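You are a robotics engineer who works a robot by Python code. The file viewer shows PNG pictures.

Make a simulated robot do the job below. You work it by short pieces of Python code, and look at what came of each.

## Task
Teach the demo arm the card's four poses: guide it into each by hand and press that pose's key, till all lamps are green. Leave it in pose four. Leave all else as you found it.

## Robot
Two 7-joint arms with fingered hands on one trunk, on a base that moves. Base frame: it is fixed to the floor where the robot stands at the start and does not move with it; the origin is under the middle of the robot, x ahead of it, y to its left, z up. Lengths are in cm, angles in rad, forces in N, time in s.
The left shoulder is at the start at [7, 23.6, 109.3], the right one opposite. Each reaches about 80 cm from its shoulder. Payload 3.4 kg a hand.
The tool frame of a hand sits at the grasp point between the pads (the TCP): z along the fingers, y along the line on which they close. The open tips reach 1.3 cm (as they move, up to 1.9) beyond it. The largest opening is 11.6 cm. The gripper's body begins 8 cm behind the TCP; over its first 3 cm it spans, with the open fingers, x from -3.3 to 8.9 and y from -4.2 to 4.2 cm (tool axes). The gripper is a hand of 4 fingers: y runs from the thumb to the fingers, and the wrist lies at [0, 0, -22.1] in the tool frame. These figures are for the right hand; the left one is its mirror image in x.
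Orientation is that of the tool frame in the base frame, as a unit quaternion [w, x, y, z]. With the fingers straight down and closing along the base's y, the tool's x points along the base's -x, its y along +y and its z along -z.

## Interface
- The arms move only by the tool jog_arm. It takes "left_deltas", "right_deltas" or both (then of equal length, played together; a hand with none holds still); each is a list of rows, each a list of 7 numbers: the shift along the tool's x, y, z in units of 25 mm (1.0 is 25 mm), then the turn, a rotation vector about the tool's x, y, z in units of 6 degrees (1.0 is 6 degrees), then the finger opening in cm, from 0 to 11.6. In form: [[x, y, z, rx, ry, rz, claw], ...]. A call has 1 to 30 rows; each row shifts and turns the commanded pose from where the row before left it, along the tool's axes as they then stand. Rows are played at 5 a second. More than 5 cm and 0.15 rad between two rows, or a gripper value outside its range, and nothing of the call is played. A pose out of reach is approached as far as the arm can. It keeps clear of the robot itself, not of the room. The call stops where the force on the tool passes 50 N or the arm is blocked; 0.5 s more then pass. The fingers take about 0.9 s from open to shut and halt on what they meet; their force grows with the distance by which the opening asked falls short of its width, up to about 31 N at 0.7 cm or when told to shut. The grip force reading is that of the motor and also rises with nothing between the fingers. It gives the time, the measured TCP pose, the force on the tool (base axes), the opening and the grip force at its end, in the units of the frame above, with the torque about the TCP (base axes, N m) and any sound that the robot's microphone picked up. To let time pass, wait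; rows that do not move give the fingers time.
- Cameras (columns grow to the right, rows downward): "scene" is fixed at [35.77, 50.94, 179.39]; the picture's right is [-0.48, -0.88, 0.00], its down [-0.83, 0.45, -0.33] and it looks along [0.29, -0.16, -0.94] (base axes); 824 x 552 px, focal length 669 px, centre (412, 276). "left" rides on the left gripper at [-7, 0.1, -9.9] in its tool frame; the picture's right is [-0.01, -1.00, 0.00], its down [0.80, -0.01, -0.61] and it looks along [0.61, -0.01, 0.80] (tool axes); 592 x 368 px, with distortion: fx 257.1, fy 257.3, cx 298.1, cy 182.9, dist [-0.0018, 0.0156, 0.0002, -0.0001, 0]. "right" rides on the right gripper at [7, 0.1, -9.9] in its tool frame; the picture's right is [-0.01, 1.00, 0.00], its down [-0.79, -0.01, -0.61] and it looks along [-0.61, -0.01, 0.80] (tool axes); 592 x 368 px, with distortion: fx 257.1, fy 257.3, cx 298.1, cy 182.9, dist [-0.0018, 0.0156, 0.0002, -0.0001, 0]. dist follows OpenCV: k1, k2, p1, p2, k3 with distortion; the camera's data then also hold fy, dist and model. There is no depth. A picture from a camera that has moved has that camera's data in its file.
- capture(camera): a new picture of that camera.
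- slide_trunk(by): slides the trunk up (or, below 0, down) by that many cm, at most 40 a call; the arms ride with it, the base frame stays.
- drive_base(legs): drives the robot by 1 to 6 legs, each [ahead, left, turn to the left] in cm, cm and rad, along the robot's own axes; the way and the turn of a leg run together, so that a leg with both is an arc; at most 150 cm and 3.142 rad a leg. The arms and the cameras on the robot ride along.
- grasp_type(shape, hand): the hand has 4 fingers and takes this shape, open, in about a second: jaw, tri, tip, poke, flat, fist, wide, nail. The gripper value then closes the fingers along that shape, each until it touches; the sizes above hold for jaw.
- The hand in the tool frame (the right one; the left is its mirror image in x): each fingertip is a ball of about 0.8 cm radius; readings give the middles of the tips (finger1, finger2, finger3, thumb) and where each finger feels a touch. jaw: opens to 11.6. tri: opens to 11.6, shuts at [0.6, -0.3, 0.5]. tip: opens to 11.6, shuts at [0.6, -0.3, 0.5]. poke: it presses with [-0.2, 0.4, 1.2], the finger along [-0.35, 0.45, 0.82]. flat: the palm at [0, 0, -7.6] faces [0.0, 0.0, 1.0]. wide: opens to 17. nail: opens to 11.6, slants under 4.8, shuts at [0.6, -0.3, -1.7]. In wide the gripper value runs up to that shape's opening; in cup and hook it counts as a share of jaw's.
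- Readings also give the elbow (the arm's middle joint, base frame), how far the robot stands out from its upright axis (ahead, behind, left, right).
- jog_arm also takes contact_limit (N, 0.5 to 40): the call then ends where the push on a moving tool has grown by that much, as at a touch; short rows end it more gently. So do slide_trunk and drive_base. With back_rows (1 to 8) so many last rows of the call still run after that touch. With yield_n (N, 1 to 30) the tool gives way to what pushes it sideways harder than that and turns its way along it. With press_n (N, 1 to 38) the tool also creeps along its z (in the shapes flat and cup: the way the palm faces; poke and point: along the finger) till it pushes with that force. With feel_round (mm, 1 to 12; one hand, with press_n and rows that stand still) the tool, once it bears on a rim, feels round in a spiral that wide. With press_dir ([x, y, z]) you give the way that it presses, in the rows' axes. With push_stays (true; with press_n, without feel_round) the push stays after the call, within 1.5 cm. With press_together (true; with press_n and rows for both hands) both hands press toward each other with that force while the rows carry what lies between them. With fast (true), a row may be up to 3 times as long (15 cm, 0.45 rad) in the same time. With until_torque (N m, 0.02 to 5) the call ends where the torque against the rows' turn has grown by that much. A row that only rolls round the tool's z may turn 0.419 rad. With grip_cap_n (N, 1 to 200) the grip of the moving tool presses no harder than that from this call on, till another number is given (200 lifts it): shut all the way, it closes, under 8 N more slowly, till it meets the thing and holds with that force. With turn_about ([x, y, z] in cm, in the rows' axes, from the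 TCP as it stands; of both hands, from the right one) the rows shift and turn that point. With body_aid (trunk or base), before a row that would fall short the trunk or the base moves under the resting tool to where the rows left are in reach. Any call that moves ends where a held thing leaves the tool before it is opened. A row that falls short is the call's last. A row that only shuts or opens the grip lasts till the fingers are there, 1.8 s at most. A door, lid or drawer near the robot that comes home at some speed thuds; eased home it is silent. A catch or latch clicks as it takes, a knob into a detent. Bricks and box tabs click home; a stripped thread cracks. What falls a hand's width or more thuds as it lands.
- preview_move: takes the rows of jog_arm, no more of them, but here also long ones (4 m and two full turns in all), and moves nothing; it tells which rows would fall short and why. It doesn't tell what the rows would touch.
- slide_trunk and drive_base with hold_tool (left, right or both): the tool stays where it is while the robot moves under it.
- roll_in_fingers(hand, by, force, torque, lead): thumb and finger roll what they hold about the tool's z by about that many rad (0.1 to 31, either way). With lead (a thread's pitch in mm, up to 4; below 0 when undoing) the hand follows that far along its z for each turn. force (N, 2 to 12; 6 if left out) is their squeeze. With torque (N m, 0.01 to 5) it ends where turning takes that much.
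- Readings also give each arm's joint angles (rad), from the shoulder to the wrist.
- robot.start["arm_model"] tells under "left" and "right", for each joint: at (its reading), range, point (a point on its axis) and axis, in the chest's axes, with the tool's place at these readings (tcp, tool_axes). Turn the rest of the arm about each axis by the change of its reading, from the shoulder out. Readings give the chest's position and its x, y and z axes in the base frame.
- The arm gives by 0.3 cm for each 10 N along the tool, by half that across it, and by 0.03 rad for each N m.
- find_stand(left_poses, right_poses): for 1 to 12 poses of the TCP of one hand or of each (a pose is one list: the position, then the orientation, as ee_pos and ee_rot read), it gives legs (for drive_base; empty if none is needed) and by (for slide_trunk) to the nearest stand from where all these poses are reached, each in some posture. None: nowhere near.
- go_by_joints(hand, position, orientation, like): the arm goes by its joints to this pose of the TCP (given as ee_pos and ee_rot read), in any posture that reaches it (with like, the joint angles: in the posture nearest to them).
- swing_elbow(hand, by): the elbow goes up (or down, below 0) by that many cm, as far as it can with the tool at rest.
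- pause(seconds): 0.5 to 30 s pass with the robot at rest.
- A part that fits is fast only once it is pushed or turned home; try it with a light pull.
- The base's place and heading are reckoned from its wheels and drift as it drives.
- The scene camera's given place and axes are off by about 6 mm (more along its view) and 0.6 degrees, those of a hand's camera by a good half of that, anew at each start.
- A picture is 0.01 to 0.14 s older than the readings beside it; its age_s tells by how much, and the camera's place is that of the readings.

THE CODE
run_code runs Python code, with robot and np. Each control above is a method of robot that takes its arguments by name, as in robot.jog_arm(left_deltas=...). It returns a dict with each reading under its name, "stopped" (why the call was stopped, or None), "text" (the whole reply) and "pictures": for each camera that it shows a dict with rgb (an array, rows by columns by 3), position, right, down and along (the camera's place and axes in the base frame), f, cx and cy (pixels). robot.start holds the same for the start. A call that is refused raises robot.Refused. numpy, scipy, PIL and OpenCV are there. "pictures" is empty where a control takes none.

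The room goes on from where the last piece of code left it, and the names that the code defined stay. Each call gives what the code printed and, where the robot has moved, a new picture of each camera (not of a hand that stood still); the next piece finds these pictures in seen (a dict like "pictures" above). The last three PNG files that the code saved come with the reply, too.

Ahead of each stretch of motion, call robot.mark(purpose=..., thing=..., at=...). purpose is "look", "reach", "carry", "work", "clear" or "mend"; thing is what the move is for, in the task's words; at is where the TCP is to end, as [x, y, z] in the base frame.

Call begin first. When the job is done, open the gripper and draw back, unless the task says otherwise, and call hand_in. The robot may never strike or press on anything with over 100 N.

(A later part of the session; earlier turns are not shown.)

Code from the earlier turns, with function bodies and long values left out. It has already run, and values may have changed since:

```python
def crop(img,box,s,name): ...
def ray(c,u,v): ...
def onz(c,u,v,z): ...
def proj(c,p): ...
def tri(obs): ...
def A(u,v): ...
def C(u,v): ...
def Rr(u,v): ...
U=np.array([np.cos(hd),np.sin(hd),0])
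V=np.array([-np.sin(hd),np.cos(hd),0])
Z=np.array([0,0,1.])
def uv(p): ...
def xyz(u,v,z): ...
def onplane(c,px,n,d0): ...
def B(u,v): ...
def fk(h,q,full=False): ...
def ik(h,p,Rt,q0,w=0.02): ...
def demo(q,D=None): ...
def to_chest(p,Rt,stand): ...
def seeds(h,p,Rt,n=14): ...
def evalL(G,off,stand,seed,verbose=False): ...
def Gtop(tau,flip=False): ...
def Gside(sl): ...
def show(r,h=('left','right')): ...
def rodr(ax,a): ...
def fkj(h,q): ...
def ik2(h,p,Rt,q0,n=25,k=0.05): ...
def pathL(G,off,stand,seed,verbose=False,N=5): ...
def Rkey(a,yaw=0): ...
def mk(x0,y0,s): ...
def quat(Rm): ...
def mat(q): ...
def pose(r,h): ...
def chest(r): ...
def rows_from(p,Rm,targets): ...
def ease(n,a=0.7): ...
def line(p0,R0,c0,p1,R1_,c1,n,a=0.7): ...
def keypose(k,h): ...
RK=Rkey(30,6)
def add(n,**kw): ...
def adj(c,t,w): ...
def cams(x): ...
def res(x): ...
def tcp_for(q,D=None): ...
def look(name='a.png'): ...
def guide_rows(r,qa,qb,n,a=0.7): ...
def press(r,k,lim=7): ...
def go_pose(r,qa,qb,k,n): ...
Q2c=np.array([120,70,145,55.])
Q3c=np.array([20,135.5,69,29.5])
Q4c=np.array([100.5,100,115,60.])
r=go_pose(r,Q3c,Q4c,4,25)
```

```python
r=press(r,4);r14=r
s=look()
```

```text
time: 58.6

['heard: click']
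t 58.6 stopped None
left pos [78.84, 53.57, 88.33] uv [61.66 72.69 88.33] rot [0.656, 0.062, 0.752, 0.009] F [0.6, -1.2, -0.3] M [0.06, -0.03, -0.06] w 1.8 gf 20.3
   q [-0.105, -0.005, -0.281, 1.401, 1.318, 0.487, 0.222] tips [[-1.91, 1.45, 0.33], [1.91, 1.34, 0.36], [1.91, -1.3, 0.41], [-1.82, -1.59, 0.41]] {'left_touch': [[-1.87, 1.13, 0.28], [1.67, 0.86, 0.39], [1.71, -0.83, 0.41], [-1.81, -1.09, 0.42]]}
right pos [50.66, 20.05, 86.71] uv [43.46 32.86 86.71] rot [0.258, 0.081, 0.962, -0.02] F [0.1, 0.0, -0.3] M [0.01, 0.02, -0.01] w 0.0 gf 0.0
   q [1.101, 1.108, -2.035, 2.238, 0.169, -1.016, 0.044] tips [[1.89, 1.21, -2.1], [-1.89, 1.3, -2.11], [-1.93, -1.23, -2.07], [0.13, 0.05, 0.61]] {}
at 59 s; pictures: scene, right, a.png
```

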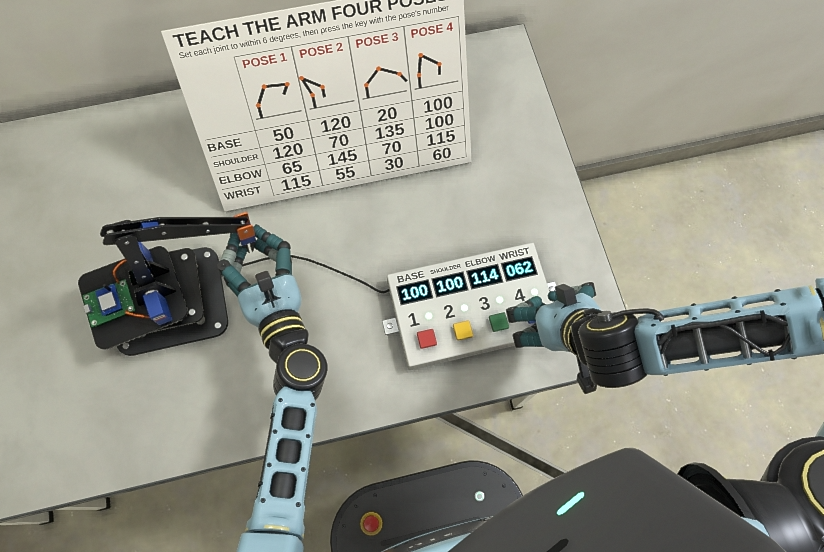

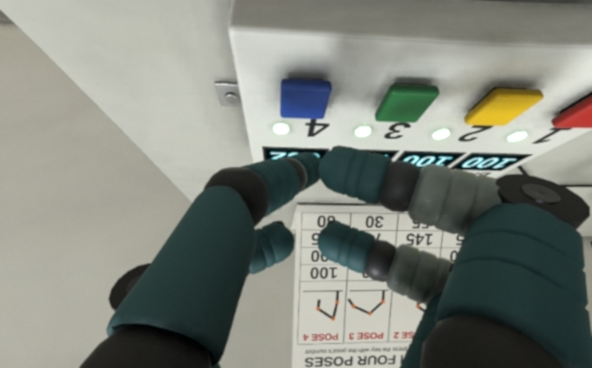

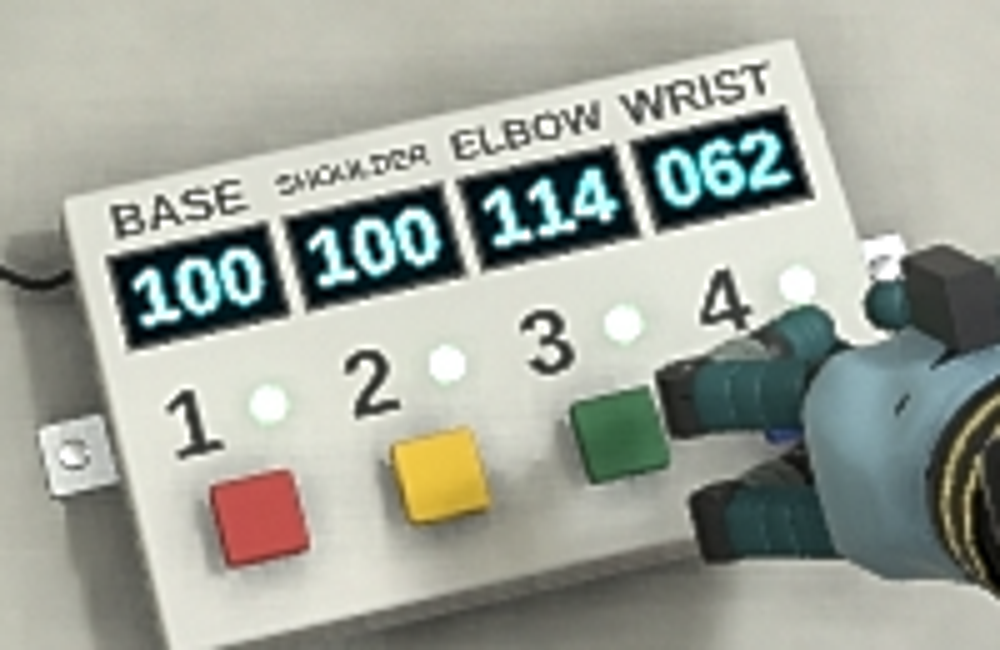

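```python
pL,RL=pose(r,'left');pR,RR_=pose(r,'right')
TL=[(pL,RL,c) for c in (3.0,4.5,5.5)]
for s_ in ease(10): TL.append((pL-RL[:,2]*15*s_+Z*5*s_**2,RL,5.5+6.1*s_))
TR=line(pR,RR_,0,pR+Z*12-U*5,RK,0,13)
ld=rows_from(pL,RL,TL);rd=rows_from(pR,RR_,TR)
t=robot.preview_move(left_deltas=ld,right_deltas=rd)['text'];print(t.split('\n')[0])
if t.startswith('every row'):
    robot.mark(purpose='clear',thing='the demo arm and the keys',at=TL[-1][0].tolist())
    r=robot.jog_arm(left_deltas=ld,right_deltas=rd);show(r)
else: print(t)
s=look()
im=s['rgb'].astype(float)
for i,p in enumerate([C(294,430),C(471,389),C(647,349),C(821,309)]):
    yy,xx=np.mgrid[:552,:824];d=np.hypot(xx-p[0],yy-p[1]);print(i+1,im[d<2].mean(0),im[(d>3)&(d<4.8)].mean(0))
```

```text
right hand would fall short: row 8, 9, 10, 11, 12, 13 (row 8: joint 4 at its end (1 is at the shoulder); short by 1.2 cm and 0.0 rad; the last pose is in reach with the trunk moved by 10.0 cm; with body_aid the robot looks for a place from which the rows are in reach)
right hand would fall short: row 8, 9, 10, 11, 12, 13 (row 8: joint 4 at its end (1 is at the shoulder); short by 1.2 cm and 0.0 rad; the last pose is in reach with the trunk moved by 10.0 cm; with body_aid the robot looks for a place from which the rows are in reach)
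left fingertips at the last pose, as now bent (base frame): [[64.6, 55.8, 97.5], [64.2, 55.9, 93.7], [64.0, 53.4, 93.4], [64.4, 52.7, 97.1]]
right fingertips at the last pose, as now bent (base frame): [[43.4, 23.0, 99.4], [46.6, 22.6, 101.3], [46.2, 20.1, 101.3], [46.1, 21.5, 98.0]]
1 [253.85 254.92 253.54] [221.12 232.98 216.64]
2 [254.07 254.86 254.21] [222.   229.43 217.89]
3 [253.33 255.   254.17] [221.73 231.56 218.27]
4 [254.36 255.   254.07] [221.41 229.59 219.14]
at 59 s; pictures: scene, a.png
```

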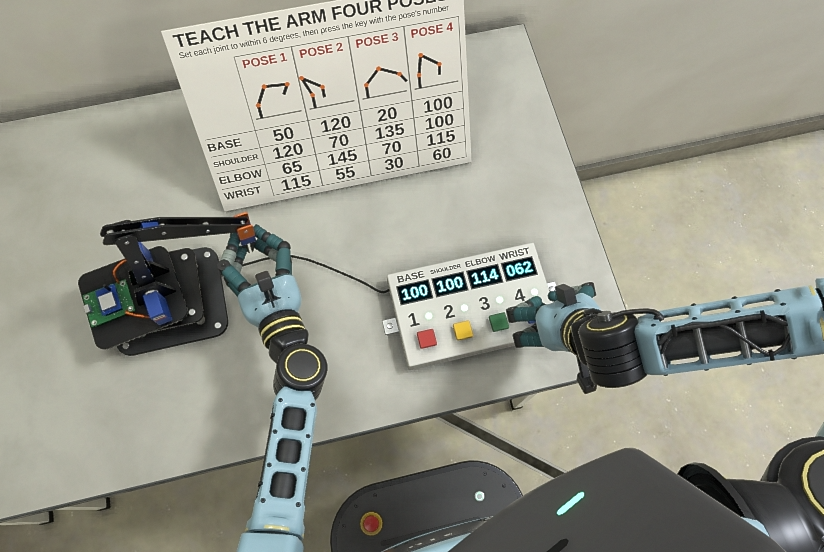

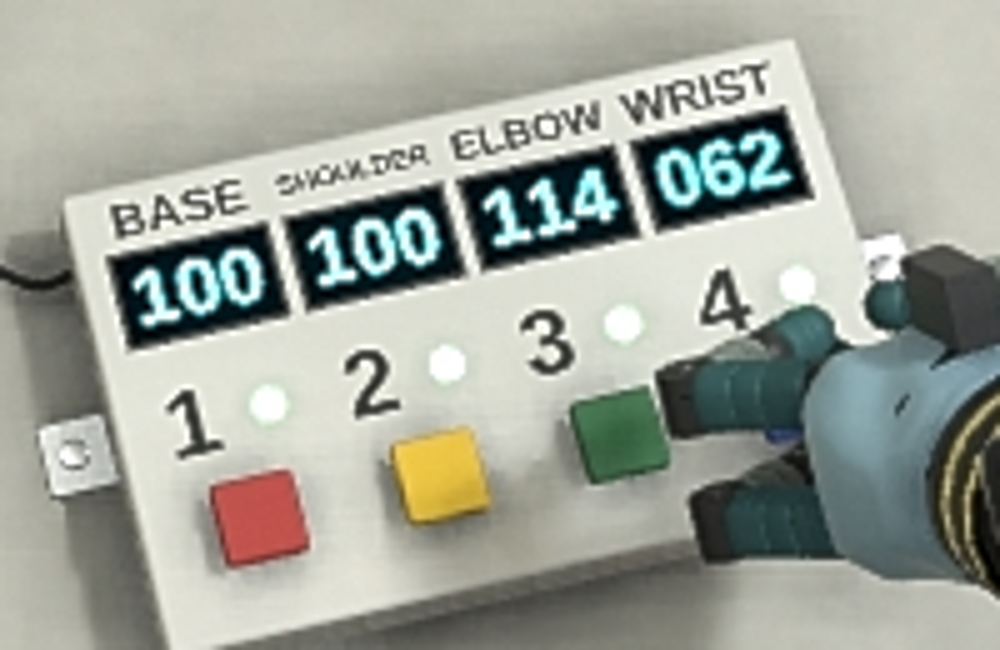

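```python
TR=line(pR,RR_,0,pR+Z*9-V*9-U*1,Rkey(20,6),0,13);rd=rows_from(pR,RR_,TR)
t=robot.preview_move(left_deltas=ld,right_deltas=rd)['text'];print(t.split('\n')[0])
if t.startswith('every row'):
    robot.mark(purpose='clear',thing='the demo arm and the keys',at=TL[-1][0].tolist())
    r=robot.jog_arm(left_deltas=ld,right_deltas=rd);show(r)
s=look()
```

```text
every row is in reach
t 61.7 stopped None
left pos [64.1, 54.47, 95.58] uv [47.21 69.62 95.58] rot [0.656, 0.061, 0.752, 0.008] F [0.4, 0.7, 0.0] M [-0.02, 0.0, 0.01] w 11.6 gf 0.1
   q [-0.667, -0.035, -0.372, 2.014, 1.288, 0.51, 0.016] tips [[-1.95, 6.6, 0.49], [1.92, 6.66, 0.51], [1.89, -6.54, 0.52], [-1.83, -6.61, 0.49]] {}
right pos [47.3, 11.59, 95.74] uv [42.48 23.81 95.74] rot [0.176, 0.079, 0.981, -0.017] F [0.6, 0.9, 0.2] M [-0.03, 0.02, 0.03] w 0.0 gf 0.1
   q [1.363, 1.587, -1.92, 2.416, 0.824, -0.99, -0.613] tips [[1.89, 1.21, -2.1], [-1.89, 1.3, -2.11], [-1.93, -1.23, -2.07], [0.13, 0.05, 0.61]] {}
at 62 s; pictures: scene, right, left, a.png
```

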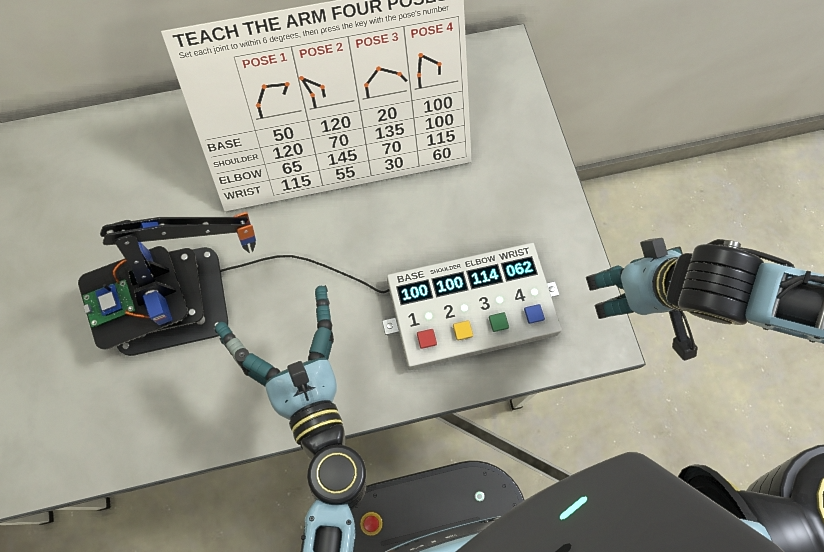

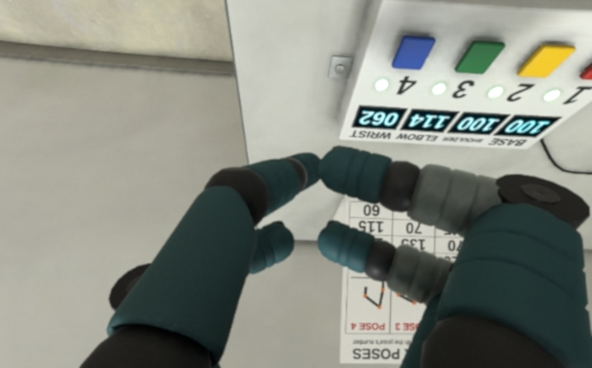

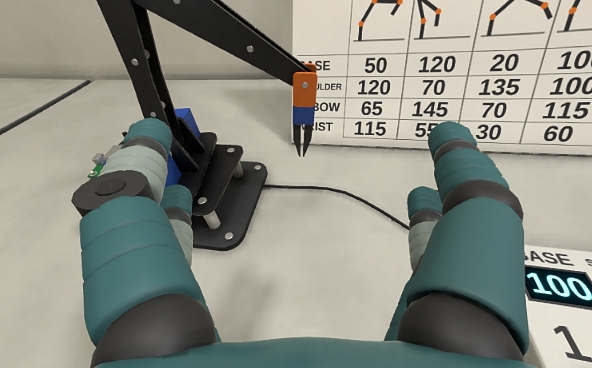

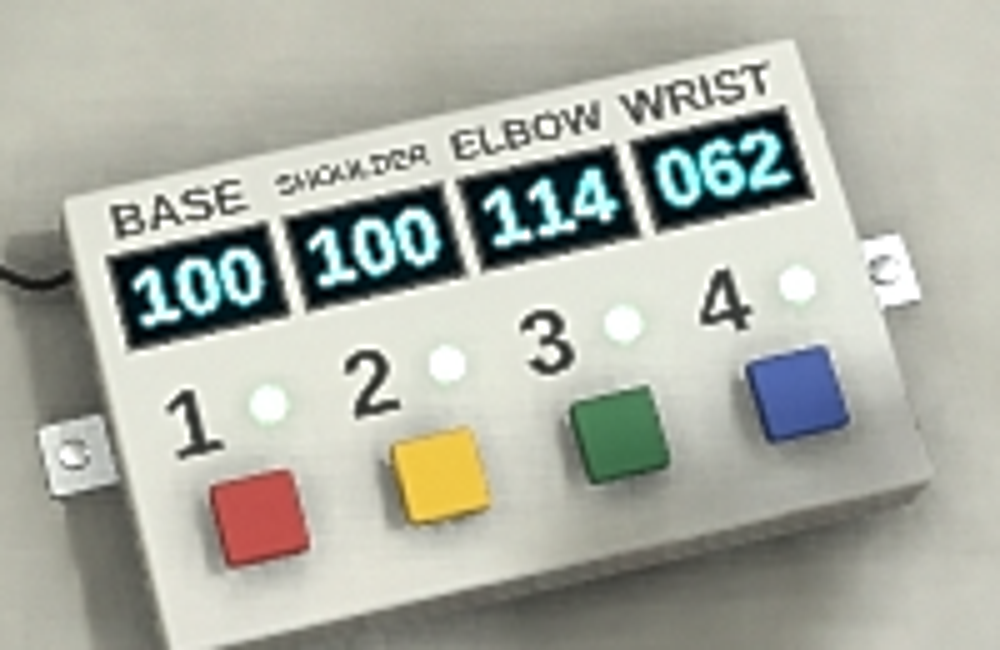

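```python
robot.mark(purpose='clear',thing='the keys',at=r['right_ee_pos'])
r=robot.grasp_type(shape='jaw',hand='right')
r=robot.pause(seconds=3);show(r)
s=look()
```

```text
t 65.6 stopped None
left pos [64.14, 54.33, 95.66] uv [47.29 69.49 95.66] rot [0.656, 0.061, 0.752, 0.008] F [-0.7, -0.2, -0.1] M [0.0, 0.01, -0.02] w 11.6 gf 0.1
   q [-0.667, -0.035, -0.372, 2.018, 1.288, 0.51, 0.016] tips [[-1.95, 6.6, 0.49], [1.92, 6.66, 0.51], [1.89, -6.54, 0.52], [-1.83, -6.61, 0.49]] {}
right pos [47.3, 11.59, 95.73] uv [42.48 23.81 95.73] rot [0.176, 0.079, 0.981, -0.017] F [0.2, -0.1, 0.1] M [0.0, 0.04, 0.0] w 11.56 gf 0.0
   q [1.363, 1.585, -1.92, 2.416, 0.824, -0.99, -0.613] tips [[1.87, 6.65, 0.47], [-1.89, 6.62, 0.53], [-1.92, -6.56, 0.5], [1.86, -6.59, 0.4]] {}
at 66 s; pictures: scene, right, a.png
```

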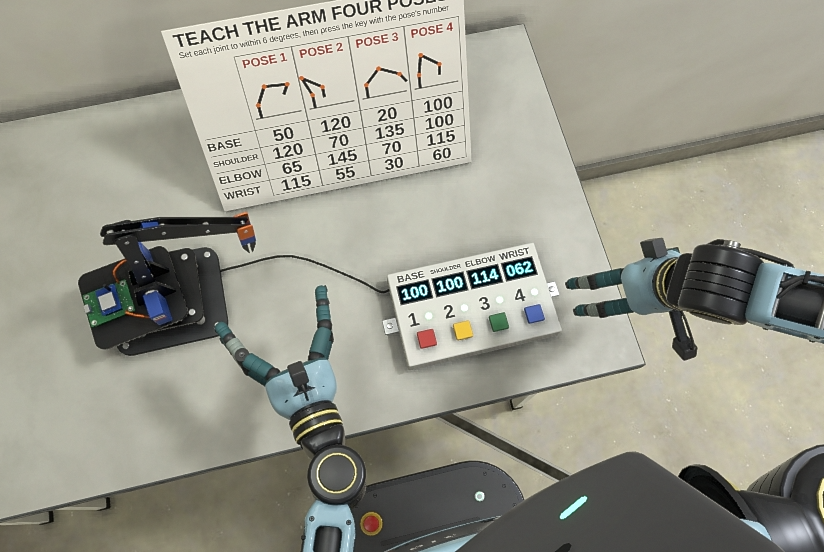

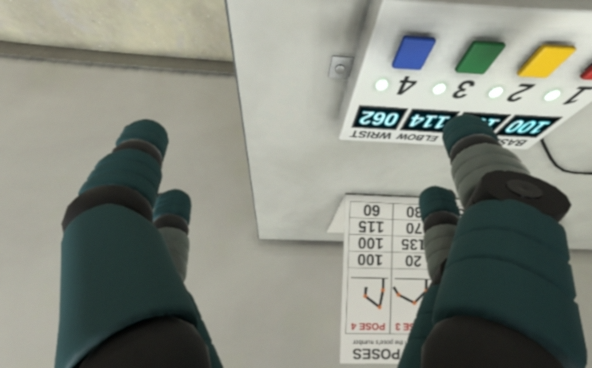

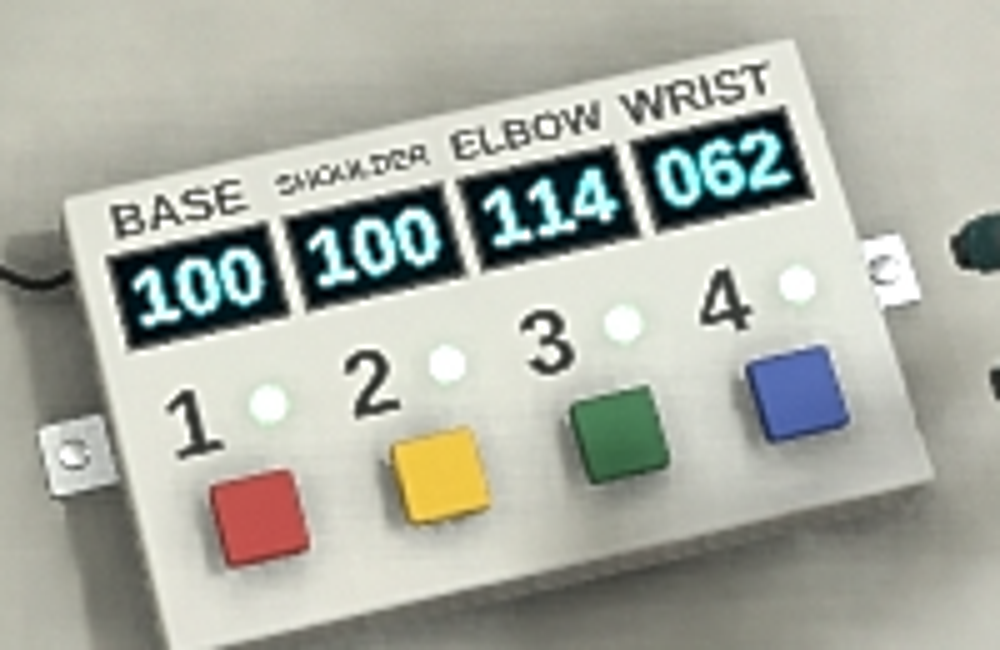

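Request:
hand_in()

```text
Handed in.
```

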